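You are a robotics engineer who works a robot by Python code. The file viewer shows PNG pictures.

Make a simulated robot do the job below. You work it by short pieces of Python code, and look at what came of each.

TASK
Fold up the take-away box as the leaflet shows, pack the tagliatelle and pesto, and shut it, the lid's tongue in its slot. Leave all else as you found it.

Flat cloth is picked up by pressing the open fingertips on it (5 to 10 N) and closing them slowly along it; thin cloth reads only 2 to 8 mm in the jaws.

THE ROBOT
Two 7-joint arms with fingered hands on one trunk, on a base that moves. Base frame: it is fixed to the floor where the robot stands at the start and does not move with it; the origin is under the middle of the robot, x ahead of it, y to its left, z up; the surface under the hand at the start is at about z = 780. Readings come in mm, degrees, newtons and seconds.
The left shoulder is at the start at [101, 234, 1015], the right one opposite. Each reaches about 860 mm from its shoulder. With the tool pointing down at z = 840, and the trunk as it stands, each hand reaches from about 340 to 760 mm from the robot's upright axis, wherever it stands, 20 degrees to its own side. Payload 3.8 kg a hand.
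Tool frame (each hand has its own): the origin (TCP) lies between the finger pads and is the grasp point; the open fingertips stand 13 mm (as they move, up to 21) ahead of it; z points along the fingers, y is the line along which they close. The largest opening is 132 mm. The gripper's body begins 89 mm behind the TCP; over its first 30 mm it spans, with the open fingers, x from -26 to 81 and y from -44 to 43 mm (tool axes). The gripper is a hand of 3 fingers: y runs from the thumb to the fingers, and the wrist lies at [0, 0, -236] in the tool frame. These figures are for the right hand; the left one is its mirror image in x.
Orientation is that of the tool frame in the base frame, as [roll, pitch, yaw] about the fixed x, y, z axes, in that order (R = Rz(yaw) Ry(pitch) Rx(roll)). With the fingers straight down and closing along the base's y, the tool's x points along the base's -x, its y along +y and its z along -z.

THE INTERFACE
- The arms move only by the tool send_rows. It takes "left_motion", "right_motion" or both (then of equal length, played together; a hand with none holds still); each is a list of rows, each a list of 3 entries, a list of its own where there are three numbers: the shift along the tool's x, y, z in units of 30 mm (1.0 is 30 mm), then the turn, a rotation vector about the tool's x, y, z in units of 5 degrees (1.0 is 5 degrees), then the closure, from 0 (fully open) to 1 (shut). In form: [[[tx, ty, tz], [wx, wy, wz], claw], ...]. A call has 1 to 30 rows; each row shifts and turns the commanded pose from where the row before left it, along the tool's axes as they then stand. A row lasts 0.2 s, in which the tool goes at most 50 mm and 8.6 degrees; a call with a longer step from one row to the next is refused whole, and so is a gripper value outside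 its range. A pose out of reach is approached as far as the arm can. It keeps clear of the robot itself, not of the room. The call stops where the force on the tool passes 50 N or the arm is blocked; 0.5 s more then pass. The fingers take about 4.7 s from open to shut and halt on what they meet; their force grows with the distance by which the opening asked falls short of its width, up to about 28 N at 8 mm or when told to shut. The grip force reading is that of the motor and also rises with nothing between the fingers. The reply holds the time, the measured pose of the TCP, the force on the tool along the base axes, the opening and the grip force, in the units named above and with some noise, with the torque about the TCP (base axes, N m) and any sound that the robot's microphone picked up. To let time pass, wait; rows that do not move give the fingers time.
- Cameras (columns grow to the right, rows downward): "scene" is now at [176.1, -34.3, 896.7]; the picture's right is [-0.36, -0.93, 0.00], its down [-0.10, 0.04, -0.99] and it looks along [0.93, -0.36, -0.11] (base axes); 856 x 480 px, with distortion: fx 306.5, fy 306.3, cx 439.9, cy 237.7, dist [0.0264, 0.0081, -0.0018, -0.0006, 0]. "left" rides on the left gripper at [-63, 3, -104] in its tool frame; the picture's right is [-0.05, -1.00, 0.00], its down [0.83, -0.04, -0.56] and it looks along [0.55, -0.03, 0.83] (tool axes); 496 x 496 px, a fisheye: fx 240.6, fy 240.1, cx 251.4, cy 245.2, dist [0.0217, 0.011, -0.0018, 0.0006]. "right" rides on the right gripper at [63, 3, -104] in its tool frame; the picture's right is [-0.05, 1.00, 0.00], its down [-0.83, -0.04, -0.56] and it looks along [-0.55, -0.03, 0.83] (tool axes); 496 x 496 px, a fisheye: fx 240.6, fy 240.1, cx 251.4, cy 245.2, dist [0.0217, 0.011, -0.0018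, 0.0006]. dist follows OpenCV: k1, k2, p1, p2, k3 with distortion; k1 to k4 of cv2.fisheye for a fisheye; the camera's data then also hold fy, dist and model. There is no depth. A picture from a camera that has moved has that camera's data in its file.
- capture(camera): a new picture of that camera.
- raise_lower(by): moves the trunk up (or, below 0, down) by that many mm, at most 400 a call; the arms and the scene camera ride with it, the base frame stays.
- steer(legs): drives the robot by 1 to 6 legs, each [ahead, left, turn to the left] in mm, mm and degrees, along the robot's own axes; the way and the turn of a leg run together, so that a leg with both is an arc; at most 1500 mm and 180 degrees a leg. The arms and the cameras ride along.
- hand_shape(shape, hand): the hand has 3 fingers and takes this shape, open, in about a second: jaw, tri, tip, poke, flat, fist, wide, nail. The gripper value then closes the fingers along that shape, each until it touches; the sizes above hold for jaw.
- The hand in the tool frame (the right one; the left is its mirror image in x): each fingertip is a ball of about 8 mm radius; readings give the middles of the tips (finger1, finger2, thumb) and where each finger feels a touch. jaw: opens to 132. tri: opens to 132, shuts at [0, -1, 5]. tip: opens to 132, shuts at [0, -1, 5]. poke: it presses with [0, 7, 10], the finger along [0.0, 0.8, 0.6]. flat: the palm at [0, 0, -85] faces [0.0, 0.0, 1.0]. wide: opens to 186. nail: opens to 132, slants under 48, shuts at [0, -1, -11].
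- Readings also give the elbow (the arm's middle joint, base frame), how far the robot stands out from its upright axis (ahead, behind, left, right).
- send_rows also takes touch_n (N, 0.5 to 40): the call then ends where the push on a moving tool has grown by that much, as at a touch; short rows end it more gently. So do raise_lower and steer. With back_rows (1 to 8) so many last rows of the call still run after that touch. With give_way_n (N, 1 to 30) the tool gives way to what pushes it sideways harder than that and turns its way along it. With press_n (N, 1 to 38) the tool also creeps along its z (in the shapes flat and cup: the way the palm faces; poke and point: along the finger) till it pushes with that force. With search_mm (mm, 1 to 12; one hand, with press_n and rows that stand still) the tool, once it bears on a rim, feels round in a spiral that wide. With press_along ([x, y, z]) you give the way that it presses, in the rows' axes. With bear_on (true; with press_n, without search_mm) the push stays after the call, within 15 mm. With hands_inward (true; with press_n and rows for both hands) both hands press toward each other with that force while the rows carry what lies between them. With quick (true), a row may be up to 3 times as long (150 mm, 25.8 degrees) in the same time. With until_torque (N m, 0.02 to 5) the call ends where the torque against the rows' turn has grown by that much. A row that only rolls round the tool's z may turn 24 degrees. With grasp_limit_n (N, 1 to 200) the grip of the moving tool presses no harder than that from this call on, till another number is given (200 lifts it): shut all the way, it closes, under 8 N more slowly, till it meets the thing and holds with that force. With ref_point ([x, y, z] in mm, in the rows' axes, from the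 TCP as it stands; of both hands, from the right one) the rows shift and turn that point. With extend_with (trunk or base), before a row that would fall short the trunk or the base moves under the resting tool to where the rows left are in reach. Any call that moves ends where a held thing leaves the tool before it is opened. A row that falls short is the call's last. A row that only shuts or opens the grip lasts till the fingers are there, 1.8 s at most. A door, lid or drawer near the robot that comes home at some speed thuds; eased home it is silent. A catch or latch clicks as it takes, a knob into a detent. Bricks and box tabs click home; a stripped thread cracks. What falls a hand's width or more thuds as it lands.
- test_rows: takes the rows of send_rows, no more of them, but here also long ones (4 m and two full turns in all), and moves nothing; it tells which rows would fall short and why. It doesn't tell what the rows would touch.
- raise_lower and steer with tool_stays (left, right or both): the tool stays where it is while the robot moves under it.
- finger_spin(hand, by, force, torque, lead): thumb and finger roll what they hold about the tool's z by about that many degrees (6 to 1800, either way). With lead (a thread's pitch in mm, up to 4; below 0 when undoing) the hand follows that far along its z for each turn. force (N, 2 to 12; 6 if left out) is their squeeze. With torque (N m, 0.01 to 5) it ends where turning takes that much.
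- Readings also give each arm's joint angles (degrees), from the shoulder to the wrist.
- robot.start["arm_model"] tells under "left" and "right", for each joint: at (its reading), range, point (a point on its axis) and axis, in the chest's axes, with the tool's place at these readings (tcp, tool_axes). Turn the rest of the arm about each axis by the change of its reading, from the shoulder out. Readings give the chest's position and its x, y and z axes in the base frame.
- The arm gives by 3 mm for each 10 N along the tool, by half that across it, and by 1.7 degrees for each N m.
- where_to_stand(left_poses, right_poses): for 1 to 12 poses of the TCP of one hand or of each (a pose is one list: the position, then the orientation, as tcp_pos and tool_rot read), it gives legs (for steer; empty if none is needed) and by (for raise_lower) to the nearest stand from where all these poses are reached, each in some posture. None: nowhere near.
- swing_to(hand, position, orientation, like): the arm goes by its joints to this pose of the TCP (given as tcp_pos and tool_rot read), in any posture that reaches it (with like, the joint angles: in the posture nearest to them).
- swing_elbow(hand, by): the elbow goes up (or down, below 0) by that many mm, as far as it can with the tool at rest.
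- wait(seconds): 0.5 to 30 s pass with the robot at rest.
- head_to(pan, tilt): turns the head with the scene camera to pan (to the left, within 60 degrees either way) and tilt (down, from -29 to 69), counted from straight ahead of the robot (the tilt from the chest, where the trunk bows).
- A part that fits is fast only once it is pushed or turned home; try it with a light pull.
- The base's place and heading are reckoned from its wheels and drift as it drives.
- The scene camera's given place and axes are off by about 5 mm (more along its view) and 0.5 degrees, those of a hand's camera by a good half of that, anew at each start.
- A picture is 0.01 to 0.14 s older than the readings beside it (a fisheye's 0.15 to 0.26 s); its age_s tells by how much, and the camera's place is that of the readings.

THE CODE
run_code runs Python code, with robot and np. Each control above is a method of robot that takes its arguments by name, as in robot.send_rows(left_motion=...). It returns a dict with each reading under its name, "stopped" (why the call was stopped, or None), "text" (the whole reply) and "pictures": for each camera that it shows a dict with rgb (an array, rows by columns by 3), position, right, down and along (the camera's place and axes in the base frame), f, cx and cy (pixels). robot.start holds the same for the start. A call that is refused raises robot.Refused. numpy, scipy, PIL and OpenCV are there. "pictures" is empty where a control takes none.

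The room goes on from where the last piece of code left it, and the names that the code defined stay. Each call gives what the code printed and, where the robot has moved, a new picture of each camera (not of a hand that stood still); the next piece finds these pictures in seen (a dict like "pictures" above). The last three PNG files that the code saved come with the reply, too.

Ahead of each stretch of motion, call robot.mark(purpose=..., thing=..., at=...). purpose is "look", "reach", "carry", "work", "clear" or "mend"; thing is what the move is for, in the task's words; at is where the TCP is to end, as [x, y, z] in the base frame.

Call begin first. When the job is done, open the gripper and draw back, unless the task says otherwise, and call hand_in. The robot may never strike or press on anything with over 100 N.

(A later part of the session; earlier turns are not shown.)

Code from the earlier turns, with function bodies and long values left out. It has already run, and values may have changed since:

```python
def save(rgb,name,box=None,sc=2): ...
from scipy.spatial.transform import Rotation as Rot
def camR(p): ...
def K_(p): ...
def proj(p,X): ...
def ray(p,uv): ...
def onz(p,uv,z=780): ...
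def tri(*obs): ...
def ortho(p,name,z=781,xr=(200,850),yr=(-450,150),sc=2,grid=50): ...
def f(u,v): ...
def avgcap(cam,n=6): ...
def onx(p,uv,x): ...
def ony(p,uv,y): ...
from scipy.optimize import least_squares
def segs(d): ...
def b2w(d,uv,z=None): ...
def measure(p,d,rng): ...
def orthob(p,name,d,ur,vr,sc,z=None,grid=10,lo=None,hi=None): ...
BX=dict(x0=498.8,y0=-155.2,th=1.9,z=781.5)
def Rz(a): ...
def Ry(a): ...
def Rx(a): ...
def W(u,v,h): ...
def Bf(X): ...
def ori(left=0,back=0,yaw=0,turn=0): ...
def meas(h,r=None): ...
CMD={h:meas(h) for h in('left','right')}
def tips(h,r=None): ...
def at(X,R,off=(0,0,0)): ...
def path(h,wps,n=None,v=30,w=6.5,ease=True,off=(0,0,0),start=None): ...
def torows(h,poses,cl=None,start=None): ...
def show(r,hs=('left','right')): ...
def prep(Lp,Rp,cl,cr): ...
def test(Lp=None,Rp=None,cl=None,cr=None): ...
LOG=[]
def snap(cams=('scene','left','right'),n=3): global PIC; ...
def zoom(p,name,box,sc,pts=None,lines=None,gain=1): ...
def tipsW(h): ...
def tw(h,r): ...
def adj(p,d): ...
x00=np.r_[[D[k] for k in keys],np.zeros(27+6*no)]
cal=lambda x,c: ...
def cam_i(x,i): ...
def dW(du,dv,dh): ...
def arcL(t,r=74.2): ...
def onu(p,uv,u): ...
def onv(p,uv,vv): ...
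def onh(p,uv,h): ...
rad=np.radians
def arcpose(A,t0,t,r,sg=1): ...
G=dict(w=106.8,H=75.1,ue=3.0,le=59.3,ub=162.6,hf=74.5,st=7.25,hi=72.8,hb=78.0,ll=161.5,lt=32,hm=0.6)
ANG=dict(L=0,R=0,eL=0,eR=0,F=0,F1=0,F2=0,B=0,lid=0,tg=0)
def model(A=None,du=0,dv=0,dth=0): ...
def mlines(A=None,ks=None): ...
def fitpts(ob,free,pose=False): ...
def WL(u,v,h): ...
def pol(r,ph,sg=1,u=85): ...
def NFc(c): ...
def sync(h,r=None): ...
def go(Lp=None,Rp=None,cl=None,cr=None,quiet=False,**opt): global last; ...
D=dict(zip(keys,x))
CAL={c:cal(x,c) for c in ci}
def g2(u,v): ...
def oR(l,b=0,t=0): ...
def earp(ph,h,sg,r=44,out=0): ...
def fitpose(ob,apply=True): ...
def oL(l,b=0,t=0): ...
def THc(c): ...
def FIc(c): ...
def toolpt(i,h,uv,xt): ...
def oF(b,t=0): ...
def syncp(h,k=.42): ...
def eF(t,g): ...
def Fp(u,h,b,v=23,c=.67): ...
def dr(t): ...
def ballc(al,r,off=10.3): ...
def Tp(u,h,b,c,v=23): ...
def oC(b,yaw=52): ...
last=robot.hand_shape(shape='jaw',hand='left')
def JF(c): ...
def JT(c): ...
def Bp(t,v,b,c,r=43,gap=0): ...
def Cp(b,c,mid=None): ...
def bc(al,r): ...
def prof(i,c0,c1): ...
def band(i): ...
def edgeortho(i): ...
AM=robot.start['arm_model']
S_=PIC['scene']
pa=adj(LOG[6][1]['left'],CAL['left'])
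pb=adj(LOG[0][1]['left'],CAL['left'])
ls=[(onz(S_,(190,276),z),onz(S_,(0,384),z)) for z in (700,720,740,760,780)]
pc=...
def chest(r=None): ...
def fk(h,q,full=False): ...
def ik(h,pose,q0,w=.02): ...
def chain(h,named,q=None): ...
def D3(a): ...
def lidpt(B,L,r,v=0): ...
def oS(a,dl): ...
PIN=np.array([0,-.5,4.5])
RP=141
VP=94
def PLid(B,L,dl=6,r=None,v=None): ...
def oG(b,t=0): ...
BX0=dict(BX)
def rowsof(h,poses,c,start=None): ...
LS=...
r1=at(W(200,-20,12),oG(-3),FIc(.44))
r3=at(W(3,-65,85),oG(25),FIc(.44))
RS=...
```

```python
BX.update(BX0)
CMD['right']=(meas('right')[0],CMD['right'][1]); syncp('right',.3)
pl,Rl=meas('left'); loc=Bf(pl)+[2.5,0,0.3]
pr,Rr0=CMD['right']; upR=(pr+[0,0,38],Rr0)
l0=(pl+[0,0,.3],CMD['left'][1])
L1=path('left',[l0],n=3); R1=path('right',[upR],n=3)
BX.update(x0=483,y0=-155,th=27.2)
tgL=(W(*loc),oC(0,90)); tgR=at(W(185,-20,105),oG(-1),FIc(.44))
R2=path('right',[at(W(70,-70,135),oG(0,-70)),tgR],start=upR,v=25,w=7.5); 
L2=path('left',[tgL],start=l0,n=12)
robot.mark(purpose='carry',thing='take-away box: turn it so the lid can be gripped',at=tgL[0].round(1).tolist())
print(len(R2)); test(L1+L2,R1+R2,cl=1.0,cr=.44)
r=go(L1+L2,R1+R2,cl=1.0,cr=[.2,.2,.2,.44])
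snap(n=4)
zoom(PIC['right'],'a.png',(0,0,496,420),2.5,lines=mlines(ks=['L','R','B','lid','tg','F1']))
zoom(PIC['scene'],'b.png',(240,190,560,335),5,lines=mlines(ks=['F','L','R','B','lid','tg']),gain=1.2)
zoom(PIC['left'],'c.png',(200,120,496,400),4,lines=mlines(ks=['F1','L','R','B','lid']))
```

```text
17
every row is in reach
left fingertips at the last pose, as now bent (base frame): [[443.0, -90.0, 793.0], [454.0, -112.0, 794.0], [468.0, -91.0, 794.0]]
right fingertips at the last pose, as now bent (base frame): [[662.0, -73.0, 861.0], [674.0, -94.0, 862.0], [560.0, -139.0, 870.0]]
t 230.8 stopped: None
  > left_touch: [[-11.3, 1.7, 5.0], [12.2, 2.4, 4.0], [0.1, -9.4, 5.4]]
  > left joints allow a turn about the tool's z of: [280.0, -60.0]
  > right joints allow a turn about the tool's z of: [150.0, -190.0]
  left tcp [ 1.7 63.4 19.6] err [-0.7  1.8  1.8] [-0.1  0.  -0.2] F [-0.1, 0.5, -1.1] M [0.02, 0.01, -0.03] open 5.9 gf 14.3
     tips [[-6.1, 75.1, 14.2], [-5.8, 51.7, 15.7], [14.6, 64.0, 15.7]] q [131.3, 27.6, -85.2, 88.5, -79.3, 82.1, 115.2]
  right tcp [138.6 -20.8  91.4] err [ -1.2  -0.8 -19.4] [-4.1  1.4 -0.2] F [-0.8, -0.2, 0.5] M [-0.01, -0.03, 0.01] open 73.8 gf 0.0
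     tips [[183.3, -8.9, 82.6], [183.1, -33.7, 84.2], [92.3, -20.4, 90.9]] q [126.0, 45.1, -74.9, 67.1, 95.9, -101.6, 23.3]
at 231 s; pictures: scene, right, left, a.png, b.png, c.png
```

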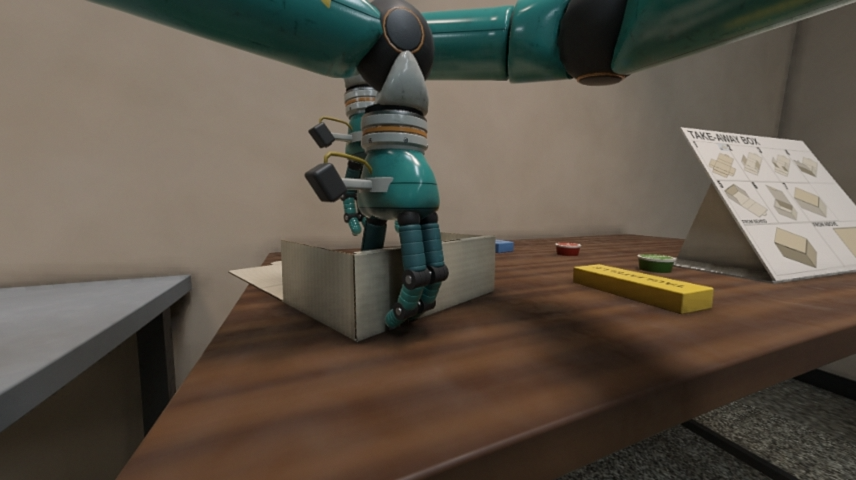

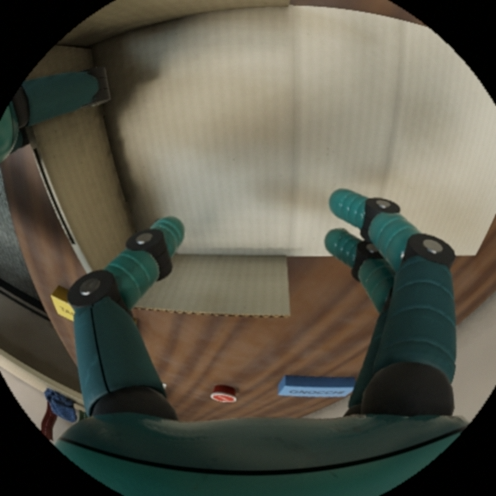

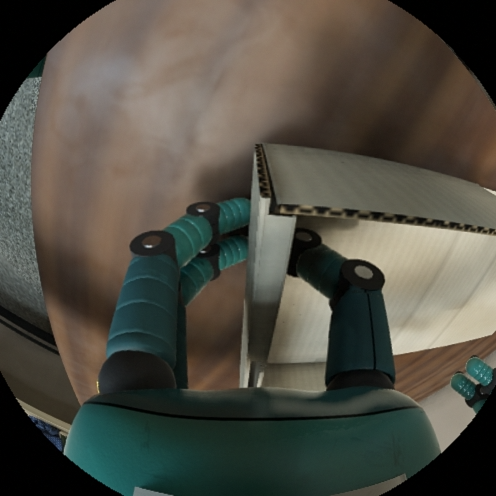

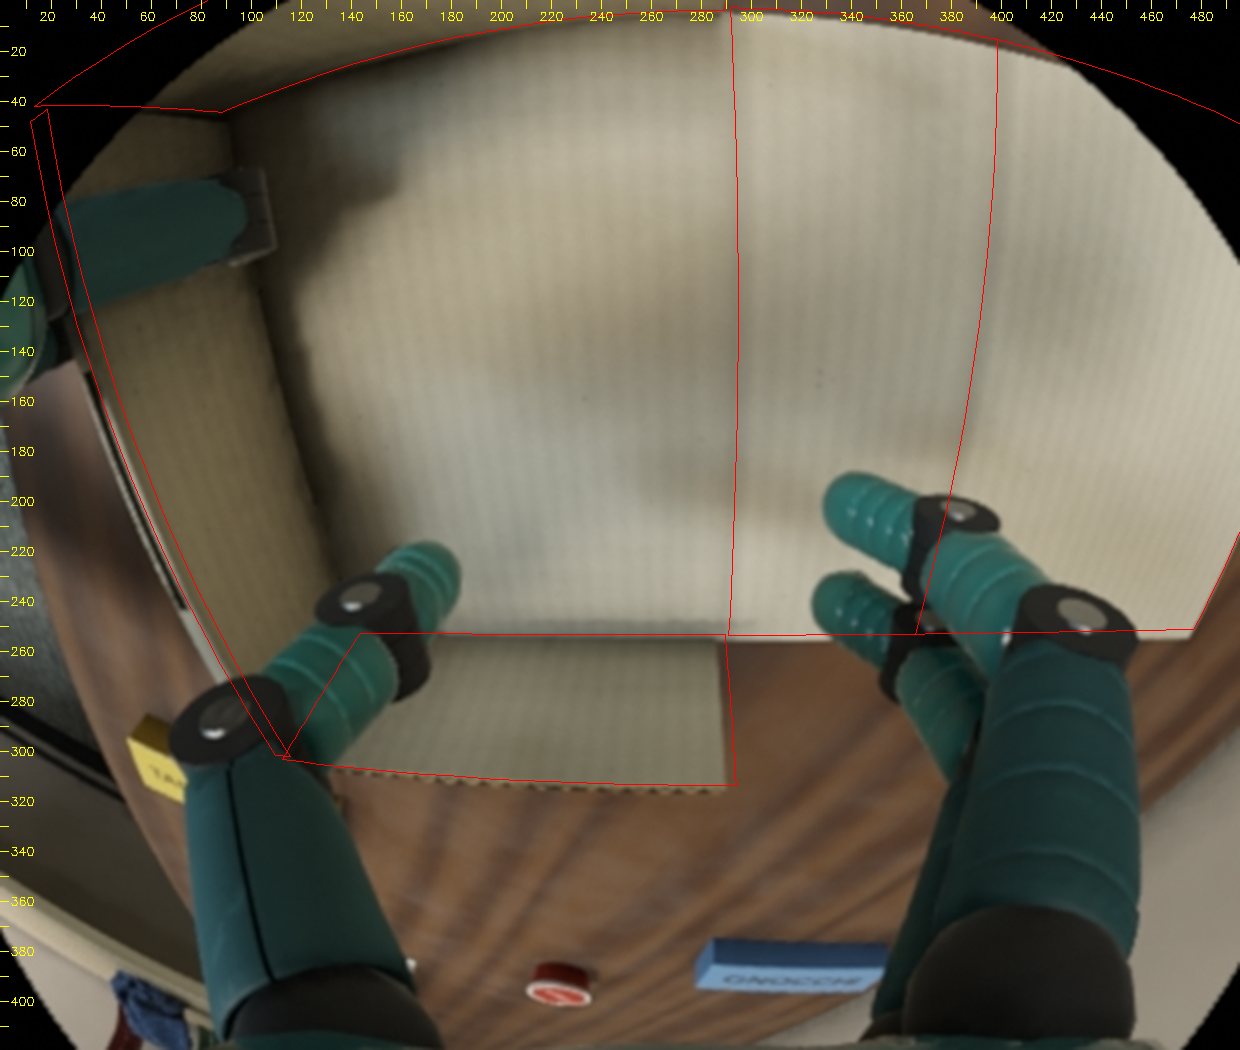

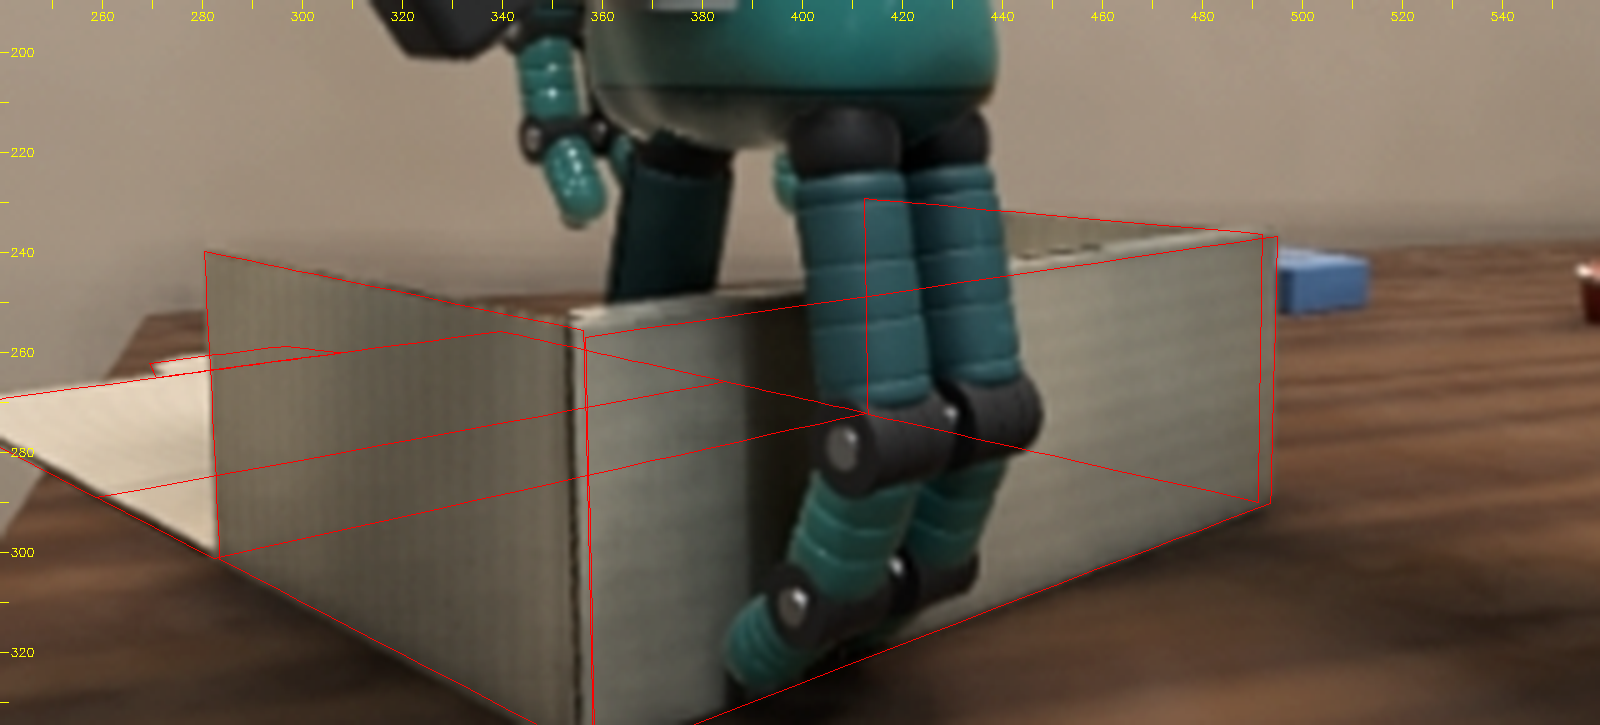

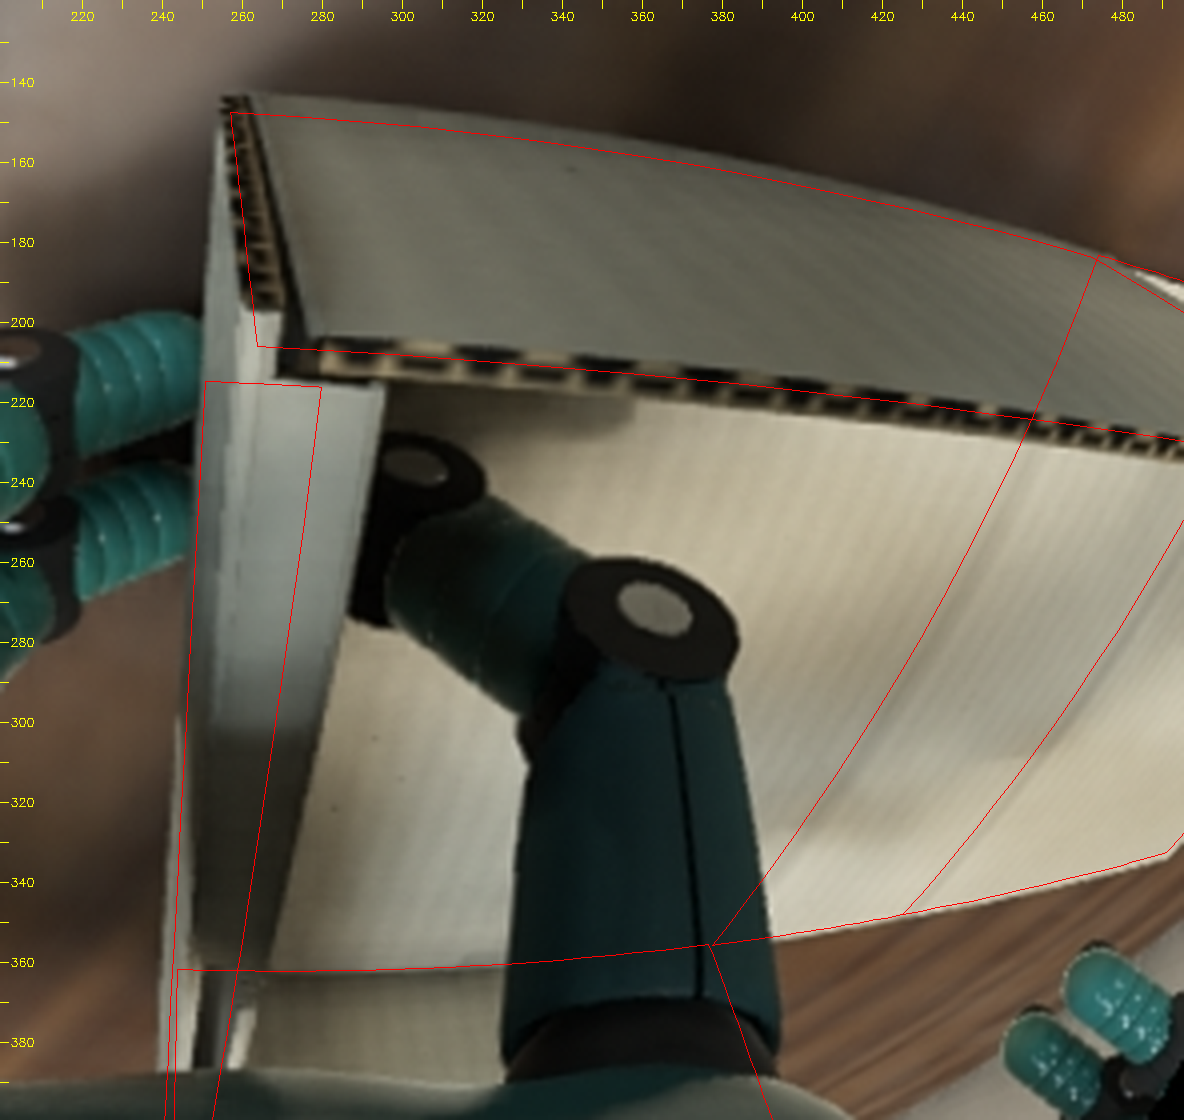

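```python
CMD['right']=meas('right')
pl,Rl=CMD['left']
L0=[(pl+[0,0,-1],Rl),(pl+[0,0,-1.5],Rl),(pl+[0,0,-1.5],Rl),(pl+[0,0,-1],Rl)]
pre=PLid(0,0,v=140)
L1=path('left',[(W(2.5,62,70),Rl),(W(8,85,118),oC(3,84)),(W(90,165,125),ori(left=25,yaw=55)),(W(230,195,85),ori(left=55,yaw=20)),at(WL(365,175,12),oS(0,10),PIN),pre],start=L0[-1],v=34,w=7.5)
R1=path('right',[at(W(200,-20,17),oG(-4),FIc(.44))],n=7)
R2=path('right',[at(W(200,-20,-3),oG(-4),FIc(.44))],n=6,start=R1[-1])
print(len(L0+L1)); test(L0+L1,R1+R2,cl=.76)
robot.mark(purpose='reach',thing='lid of the take-away box',at=pre[0].round(1).tolist())
r=go(L0+L1,R1+R2,cl=.76)
snap(n=4)
zoom(PIC['left'],'a.png',(0,100,496,420),2.5,lines=mlines(ks=['L','B','lid','tg']))
zoom(PIC['scene'],'b.png',(140,190,520,350),4,lines=mlines(ks=['F','L','R','B','lid','tg']),gain=1.2)
zoom(PIC['scene'],'c.png',(340,225,510,275),9,gain=1.2)
```

```text
26
every row is in reach
left fingertips at the last pose, as now bent (base frame): [[768.0, 151.0, 770.0], [746.0, 141.0, 771.0], [758.0, 145.0, 791.0]]
right fingertips at the last pose, as now bent (base frame): [[663.0, -71.0, 776.0], [674.0, -92.0, 776.0], [588.0, -123.0, 783.0]]
t 236.5 stopped: None
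  > right_touch: [[11.9, 47.9, 14.2], [-11.4, 48.2, 13.6], -]
  > left joints allow a turn about the tool's z of: [80.0, -290.0]
  > right joints allow a turn about the tool's z of: [150.0, -190.0]
  > the left wrist leant on something, up to 29 N
  > hardest press of base, trunk or arm so far: 35 N
  left tcp [381.3 148.1  13.2] err [-0.3  3.6 13. ] [-0.2 -1.2  0.2] F [0.8, -0.8, 0.5] M [0.01, 0.02, 0.01] open 33.9 gf 0.1
     tips [[393.6, 145.5, -10.7], [369.7, 146.0, -11.3], [380.6, 142.0, 38.1]] q [79.9, 43.5, -28.6, 43.7, -40.2, 55.8, -93.4]
  right tcp [152.9 -19.3  18.8] err [-2.3  0.7 13.7] [ 1.  -2.2  0.1] F [-5.1, -5.0, 22.3] M [0.39, -0.88, -0.1] open 75.9 gf 0.1
     tips [[198.5, -7.5, 12.6], [199.5, -31.3, 13.1], [106.6, -19.1, 16.3]] q [118.7, 43.3, -75.5, 65.1, 93.1, -92.4, 20.8]
at 236 s; hardest press of base, trunk or arm so far: 35 N; pictures: scene, right, left, a.png, b.png, c.png
```

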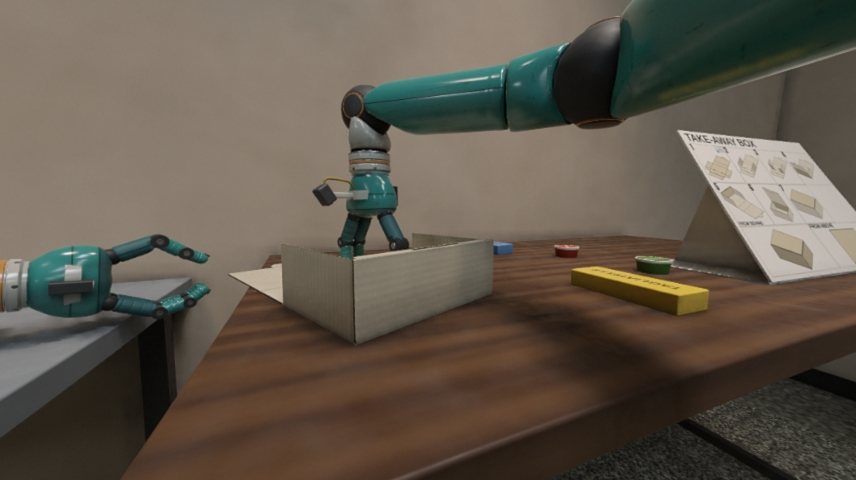

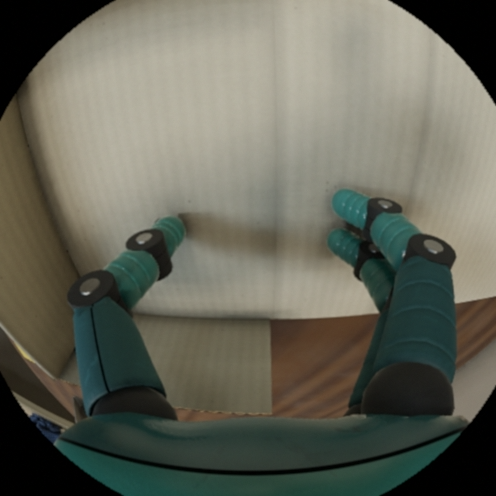

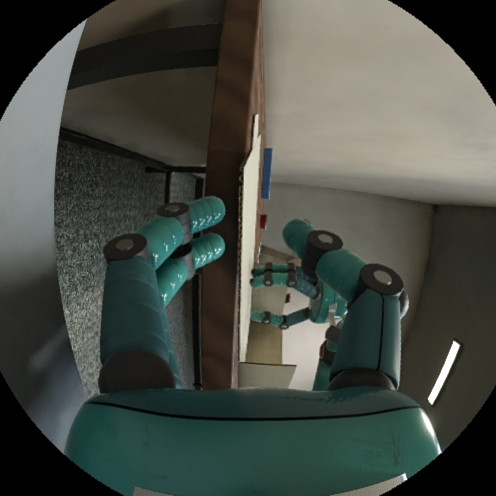

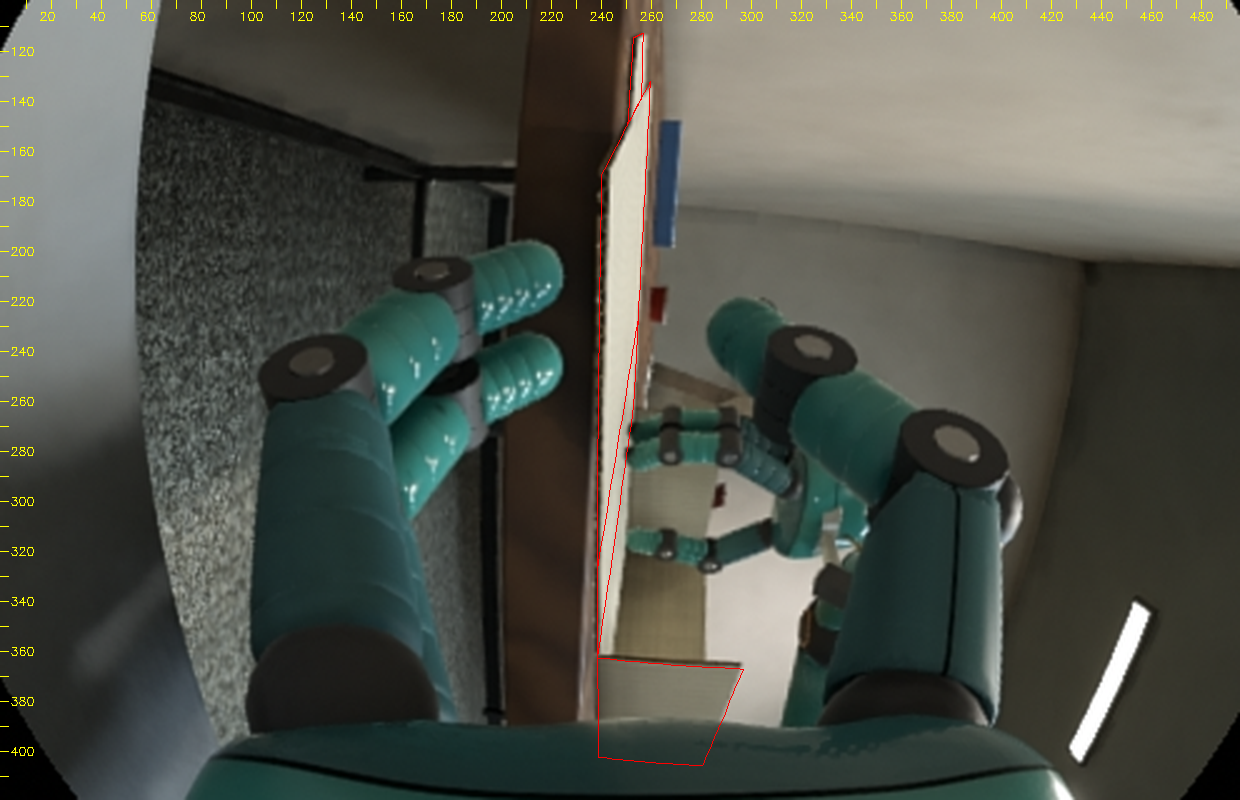

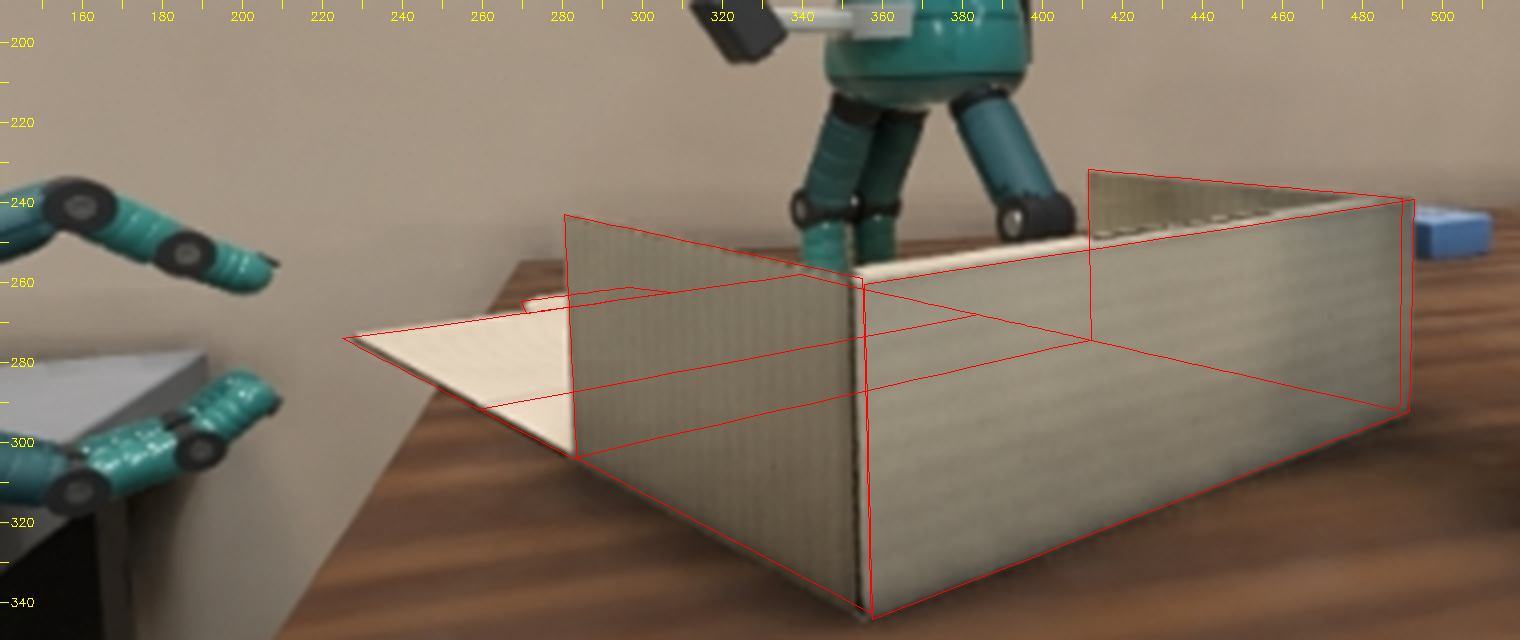

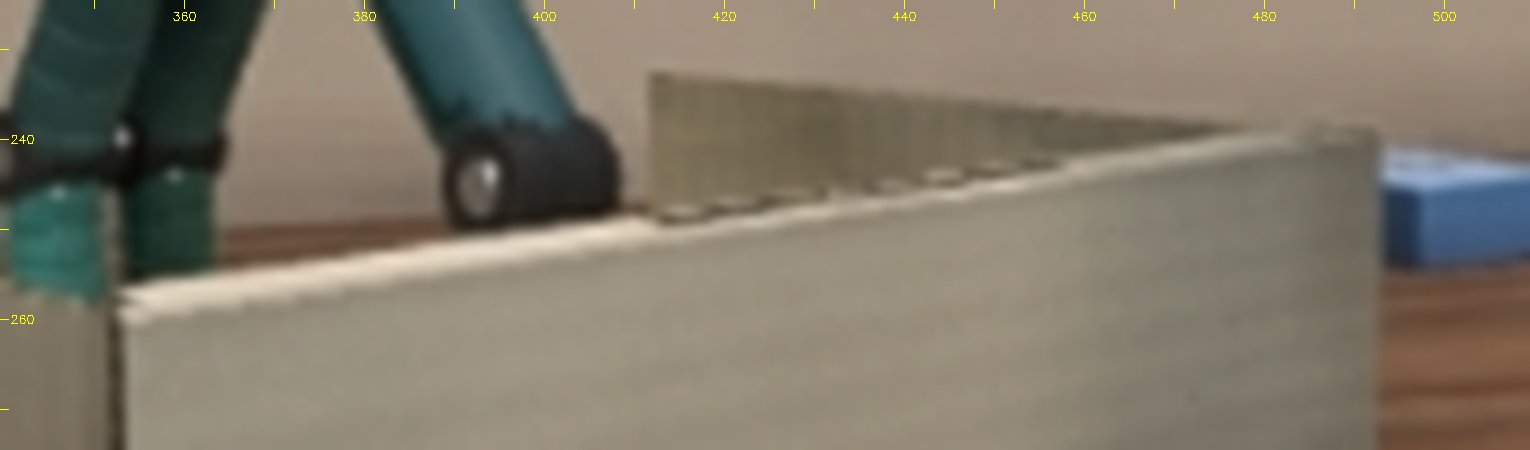

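```python
pl_=PIC['left']; S_=PIC['scene']
n_=np.cross(ray(S_,(190,275)),ray(S_,(0,396.5)))
S0=adj(LOG[58][1]['scene'],CAL['scene']); n_=np.cross(ray(S0,(190,275)),ray(S0,(0,396.5)))
for uv in [(55.5,225),(65,100),(73,350)]:
    d_=ray(pl_,uv); print((pl_['position']+d_*((S0['position']-pl_['position'])@n_)/(d_@n_)).round(0))
print(np.round(fk('left',last['left_joint angles'],True)[2]).tolist(),last['left_elbow'])
pre=at(WL(381.6,135,6),oS(0,20),PIN)
robot.mark(purpose='mend',thing='lid of the take-away box: lift the wrist off the grey table',at=pre[0].round(1).tolist())
r=go(path('left',[pre],n=4,off=PIN),None)
print(np.round(fk('left',last['left_joint angles'],True)[2]).tolist(),last['left_elbow'])
r2=robot.wait(seconds=.5); last=r2; show(r2)
```

```text
[755. 226. 739.]
[794. 228. 739.]
[712. 223. 739.]
[[65.0, 172.0, 1000.0], [90.0, 236.0, 1003.0], [162.0, 282.0, 957.0], [348.0, 369.0, 860.0], [444.0, 382.0, 833.0], [644.0, 359.0, 815.0], [669.0, 310.0, 810.0]] [354.2, 369.0, 854.6]
t 238.3 stopped: None
  > right_touch: [[12.3, 46.1, 14.0], [-11.8, 46.6, 14.0], -]
  > left joints allow a turn about the tool's z of: [100.0, -280.0]
  > the left wrist leant on something, up to 29 N
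  > hardest press of base, trunk or arm so far: 36 N
  left tcp [381.  141.5   3.9] err [-0.6  2.1 -2. ] [-0.   0.2  0.1] F [0.4, -1.0, 0.2] M [-0.02, -0.01, 0.01] open 33.9 gf 0.0
     tips [[392.8, 145.1, -20.2], [368.9, 145.7, -20.1], [380.9, 129.2, 26.4]] q [85.5, 49.2, -40.2, 50.0, -49.7, 51.3, -76.8]
  right tcp [154.4 -20.1  18.3] err [-0.8 -0.1 13.2] [ 1.  -1.9  0.1] F [-7.0, -5.1, 23.9] M [0.42, -0.88, 0.0] open 73.2 gf 0.0
     tips [[199.7, -7.8, 12.2], [199.3, -32.0, 11.4], [108.1, -19.9, 16.0]] q [118.8, 43.4, -75.4, 65.2, 93.2, -92.5, 20.8]
[[69.0, 174.0, 998.0], [96.0, 237.0, 1003.0], [170.0, 288.0, 967.0], [361.0, 385.0, 892.0], [460.0, 389.0, 874.0], [656.0, 343.0, 865.0], [680.0, 297.0, 846.0]] [360.4, 383.7, 891.3]
t 238.8 stopped: None
  > left_mean force: [0.44, -0.07, -0.16]
  > right_mean force: [-6.56, -4.5, 23.48]
  > right_touch: [[11.0, 46.7, 13.6], [-12.0, 46.5, 13.9], -]
  > hardest press of base, trunk or arm so far: 36 N
  left tcp [381.  141.5   4.1] err [-0.6  2.1 -1.8] [-0.   0.2  0.1] F [0.9, 0.1, -0.7] M [0.02, 0.04, 0.0] open 33.9 gf 0.1
     tips [[392.8, 145.1, -20.0], [368.9, 145.7, -19.9], [380.9, 129.2, 26.6]] q [85.5, 49.2, -40.2, 50.0, -49.7, 51.3, -76.8]
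  right tcp [154.4 -20.1  18.3] err [-0.8 -0.1 13.2] [ 1.  -1.9  0.1] F [-7.3, -4.9, 23.3] M [0.44, -0.85, -0.04] open 73.2 gf 0.1
     tips [[199.7, -7.8, 12.2], [199.3, -32.0, 11.4], [108.1, -19.9, 16.0]] q [118.8, 43.4, -75.4, 65.3, 93.2, -92.5, 20.8]
at 239 s; hardest press of base, trunk or arm so far: 36 N; pictures: scene, left
```

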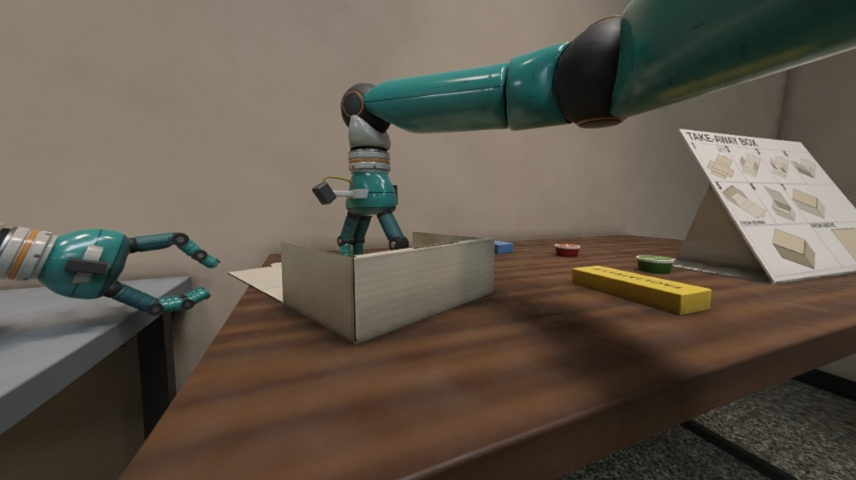

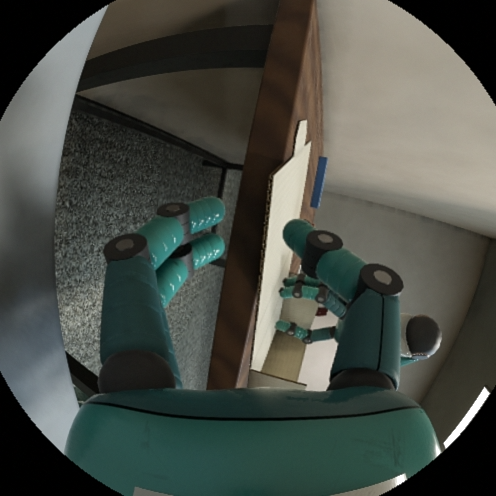

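```python
CMD['left']=(meas('left')[0],CMD['left'][1]); DL=np.zeros(3)
G['ll']=162.5
tg=PLid(0,0,17)
P=path('left',[at(W(381.6,112,1.4),oS(0,18),PIN),tg],n=5,off=PIN)
robot.mark(purpose='reach',thing='lid of the take-away box',at=tg[0].round(1).tolist())
r=go(P+[tg]*5,None,cl=[.76,.76,.76,.8,.85,1.0],grasp_limit_n=20)
snap(n=3)
zoom(PIC['left'],'a.png',(100,80,400,400),3,lines=mlines(ks=['L','B','lid','tg']))
zoom(PIC['scene'],'b.png',(140,190,520,350),4,lines=mlines(ks=['F','L','R','B','lid','tg']),gain=1.2)
```

```text
t 242.6 stopped: None
  > left_mean force: [1.18, -0.62, -0.01]
  > left_touch: [[-10.9, 1.8, 3.6], [12.4, 2.3, 2.7], [-0.3, -2.1, 5.2]]
  > right_mean force: [-7.11, -4.61, 23.94]
  > right_touch: [[11.1, 47.2, 14.4], [-12.0, 46.6, 13.6], -]
  > left joints allow a turn about the tool's z of: [90.0, -280.0]
  > hardest press of base, trunk or arm so far: 36 N
  left tcp [381.6  96.8   4.6] err [ 0.  -1.7  2.4] [-0.1  0.2 -0.1] F [1.1, -1.2, 0.1] M [-0.04, -0.02, 0.03] open 0.0 gf 20.2
     tips [[393.9, 93.5, -3.7], [369.8, 94.4, -3.8], [380.9, 91.5, 9.8]] q [89.4, 41.6, -39.2, 40.4, -49.0, 51.9, -81.6]
  right tcp [154.3 -20.   18.2] err [-0.9 -0.  13.1] [ 0.9 -2.   0.2] F [-6.6, -3.2, 23.2] M [0.42, -0.87, -0.02] open 74.4 gf 0.1
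     tips [[199.6, -7.7, 12.2], [199.2, -31.9, 11.4], [108.0, -19.9, 15.9]] q [118.8, 43.5, -75.4, 65.4, 93.2, -92.5, 20.8]
at 243 s; hardest press of base, trunk or arm so far: 36 N; pictures: scene, left, a.png, b.png
```

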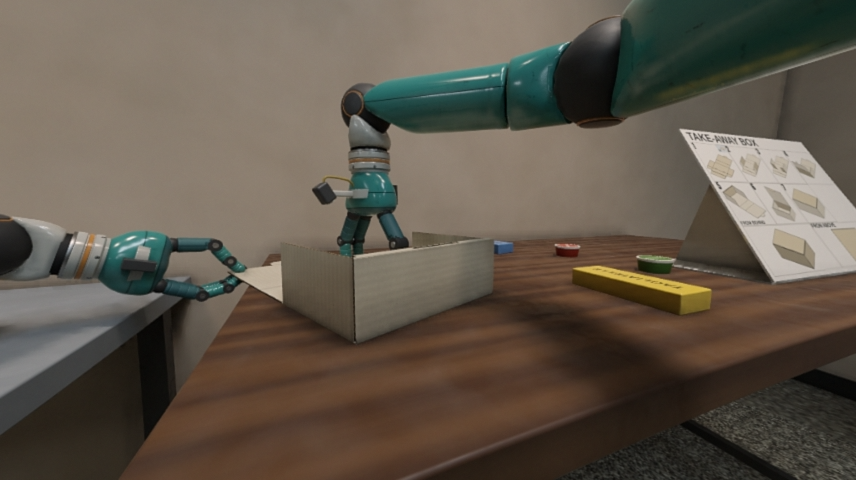

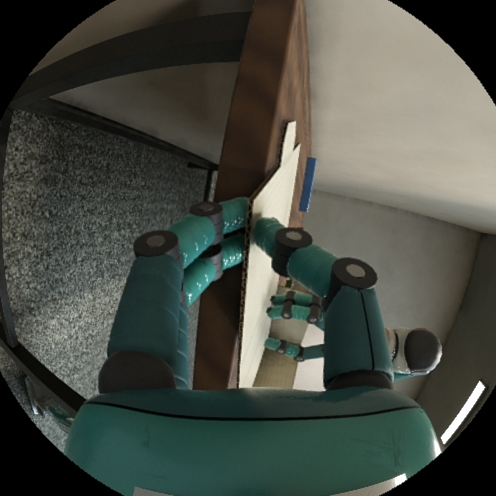

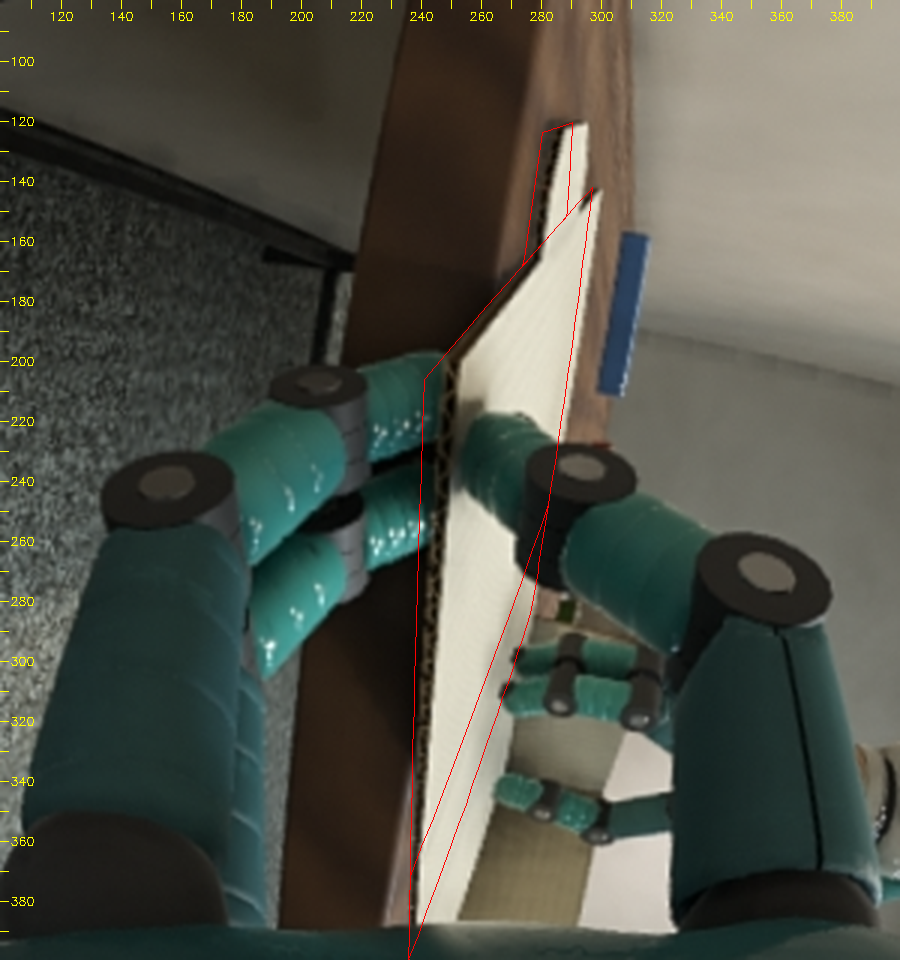

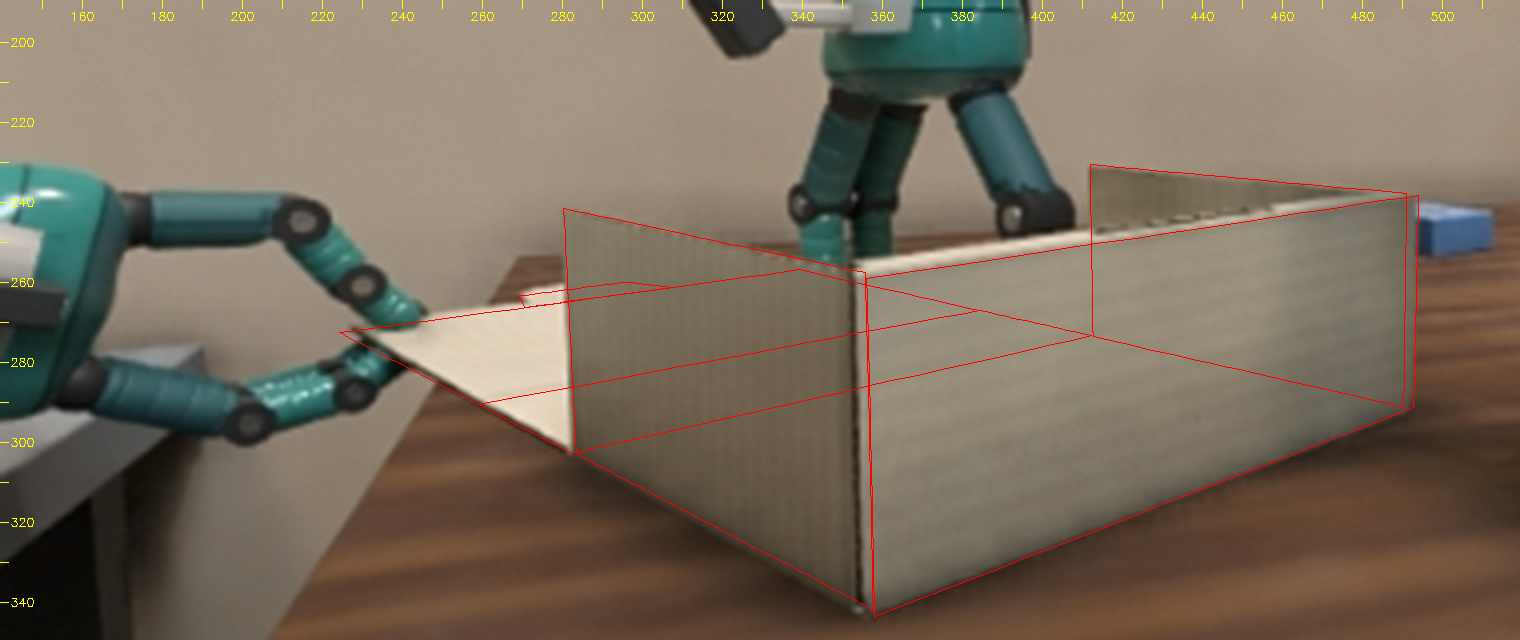

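```python
def dlt(a): return float(np.interp(a,[0,90,135,180],[17,3,-8,-15]))
def eased(a0,a1,n):
    sp=np.ones(n); sp[0]=sp[-1]=.4; sp[1]=sp[-2]=.8; return a0+(a1-a0)*np.cumsum(sp)/sp.sum()
P=[PLid(0,a,dlt(a),r=141-a/90*1.0) for a in eased(0,93,18)]
robot.mark(purpose='work',thing='lid of the take-away box: fold it up',at=P[-1][0].round(1).tolist())
r=go(P,None,cl=1.0)
print(np.round(fk('left',last['left_joint angles'],True)[2]).tolist(),last['left_elbow'])
snap(n=3); ANG.update(lid=93)
zoom(PIC['left'],'a.png',(0,60,496,420),2.2,lines=mlines(ks=['L','B','lid','tg']))
zoom(PIC['scene'],'b.png',(100,100,520,350),3.5,lines=mlines(ks=['F','L','R','B','lid','tg']),gain=1.2)
```

```text
t 246.7 stopped: None
  > left_touch: [[-11.4, 1.2, 3.0], [11.3, 2.4, 4.4], [0.1, -1.2, 3.9]]
  > right_touch: [[13.4, 48.5, 14.1], [-10.9, 48.6, 13.6], -]
  > left joints allow a turn about the tool's z of: [40.0, -360.0]
  > hardest press of base, trunk or arm so far: 36 N
  left tcp [235.8  99.  140.1] err [ 2.2  0.4 -1.1] [0.2 0.2 0. ] F [0.3, 2.0, -11.0] M [0.02, 0.0, 0.01] open 0.0 gf 19.2
     tips [[241.0, 93.2, 152.1], [244.7, 94.2, 128.4], [229.5, 95.2, 139.1]] q [69.7, 53.1, -27.2, 99.6, -72.8, 23.1, -135.2]
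  right tcp [156.4 -20.7  20.1] err [ 1.2 -0.7 15. ] [ 1.1 -2.2  0.1] F [-3.9, -4.2, 24.5] M [0.54, -0.99, -0.11] open 75.5 gf 0.1
     tips [[202.4, -8.5, 14.1], [201.9, -31.9, 14.0], [110.2, -20.5, 17.5]] q [119.1, 43.6, -75.3, 65.5, 93.1, -92.3, 21.0]
[[70.0, 173.0, 998.0], [93.0, 238.0, 999.0], [151.0, 300.0, 952.0], [308.0, 429.0, 849.0], [394.0, 381.0, 864.0], [532.0, 245.0, 922.0], [559.0, 197.0, 922.0]] [309.4, 429.0, 848.9]
at 247 s; hardest press of base, trunk or arm so far: 36 N; pictures: scene, left, a.png, b.png
```

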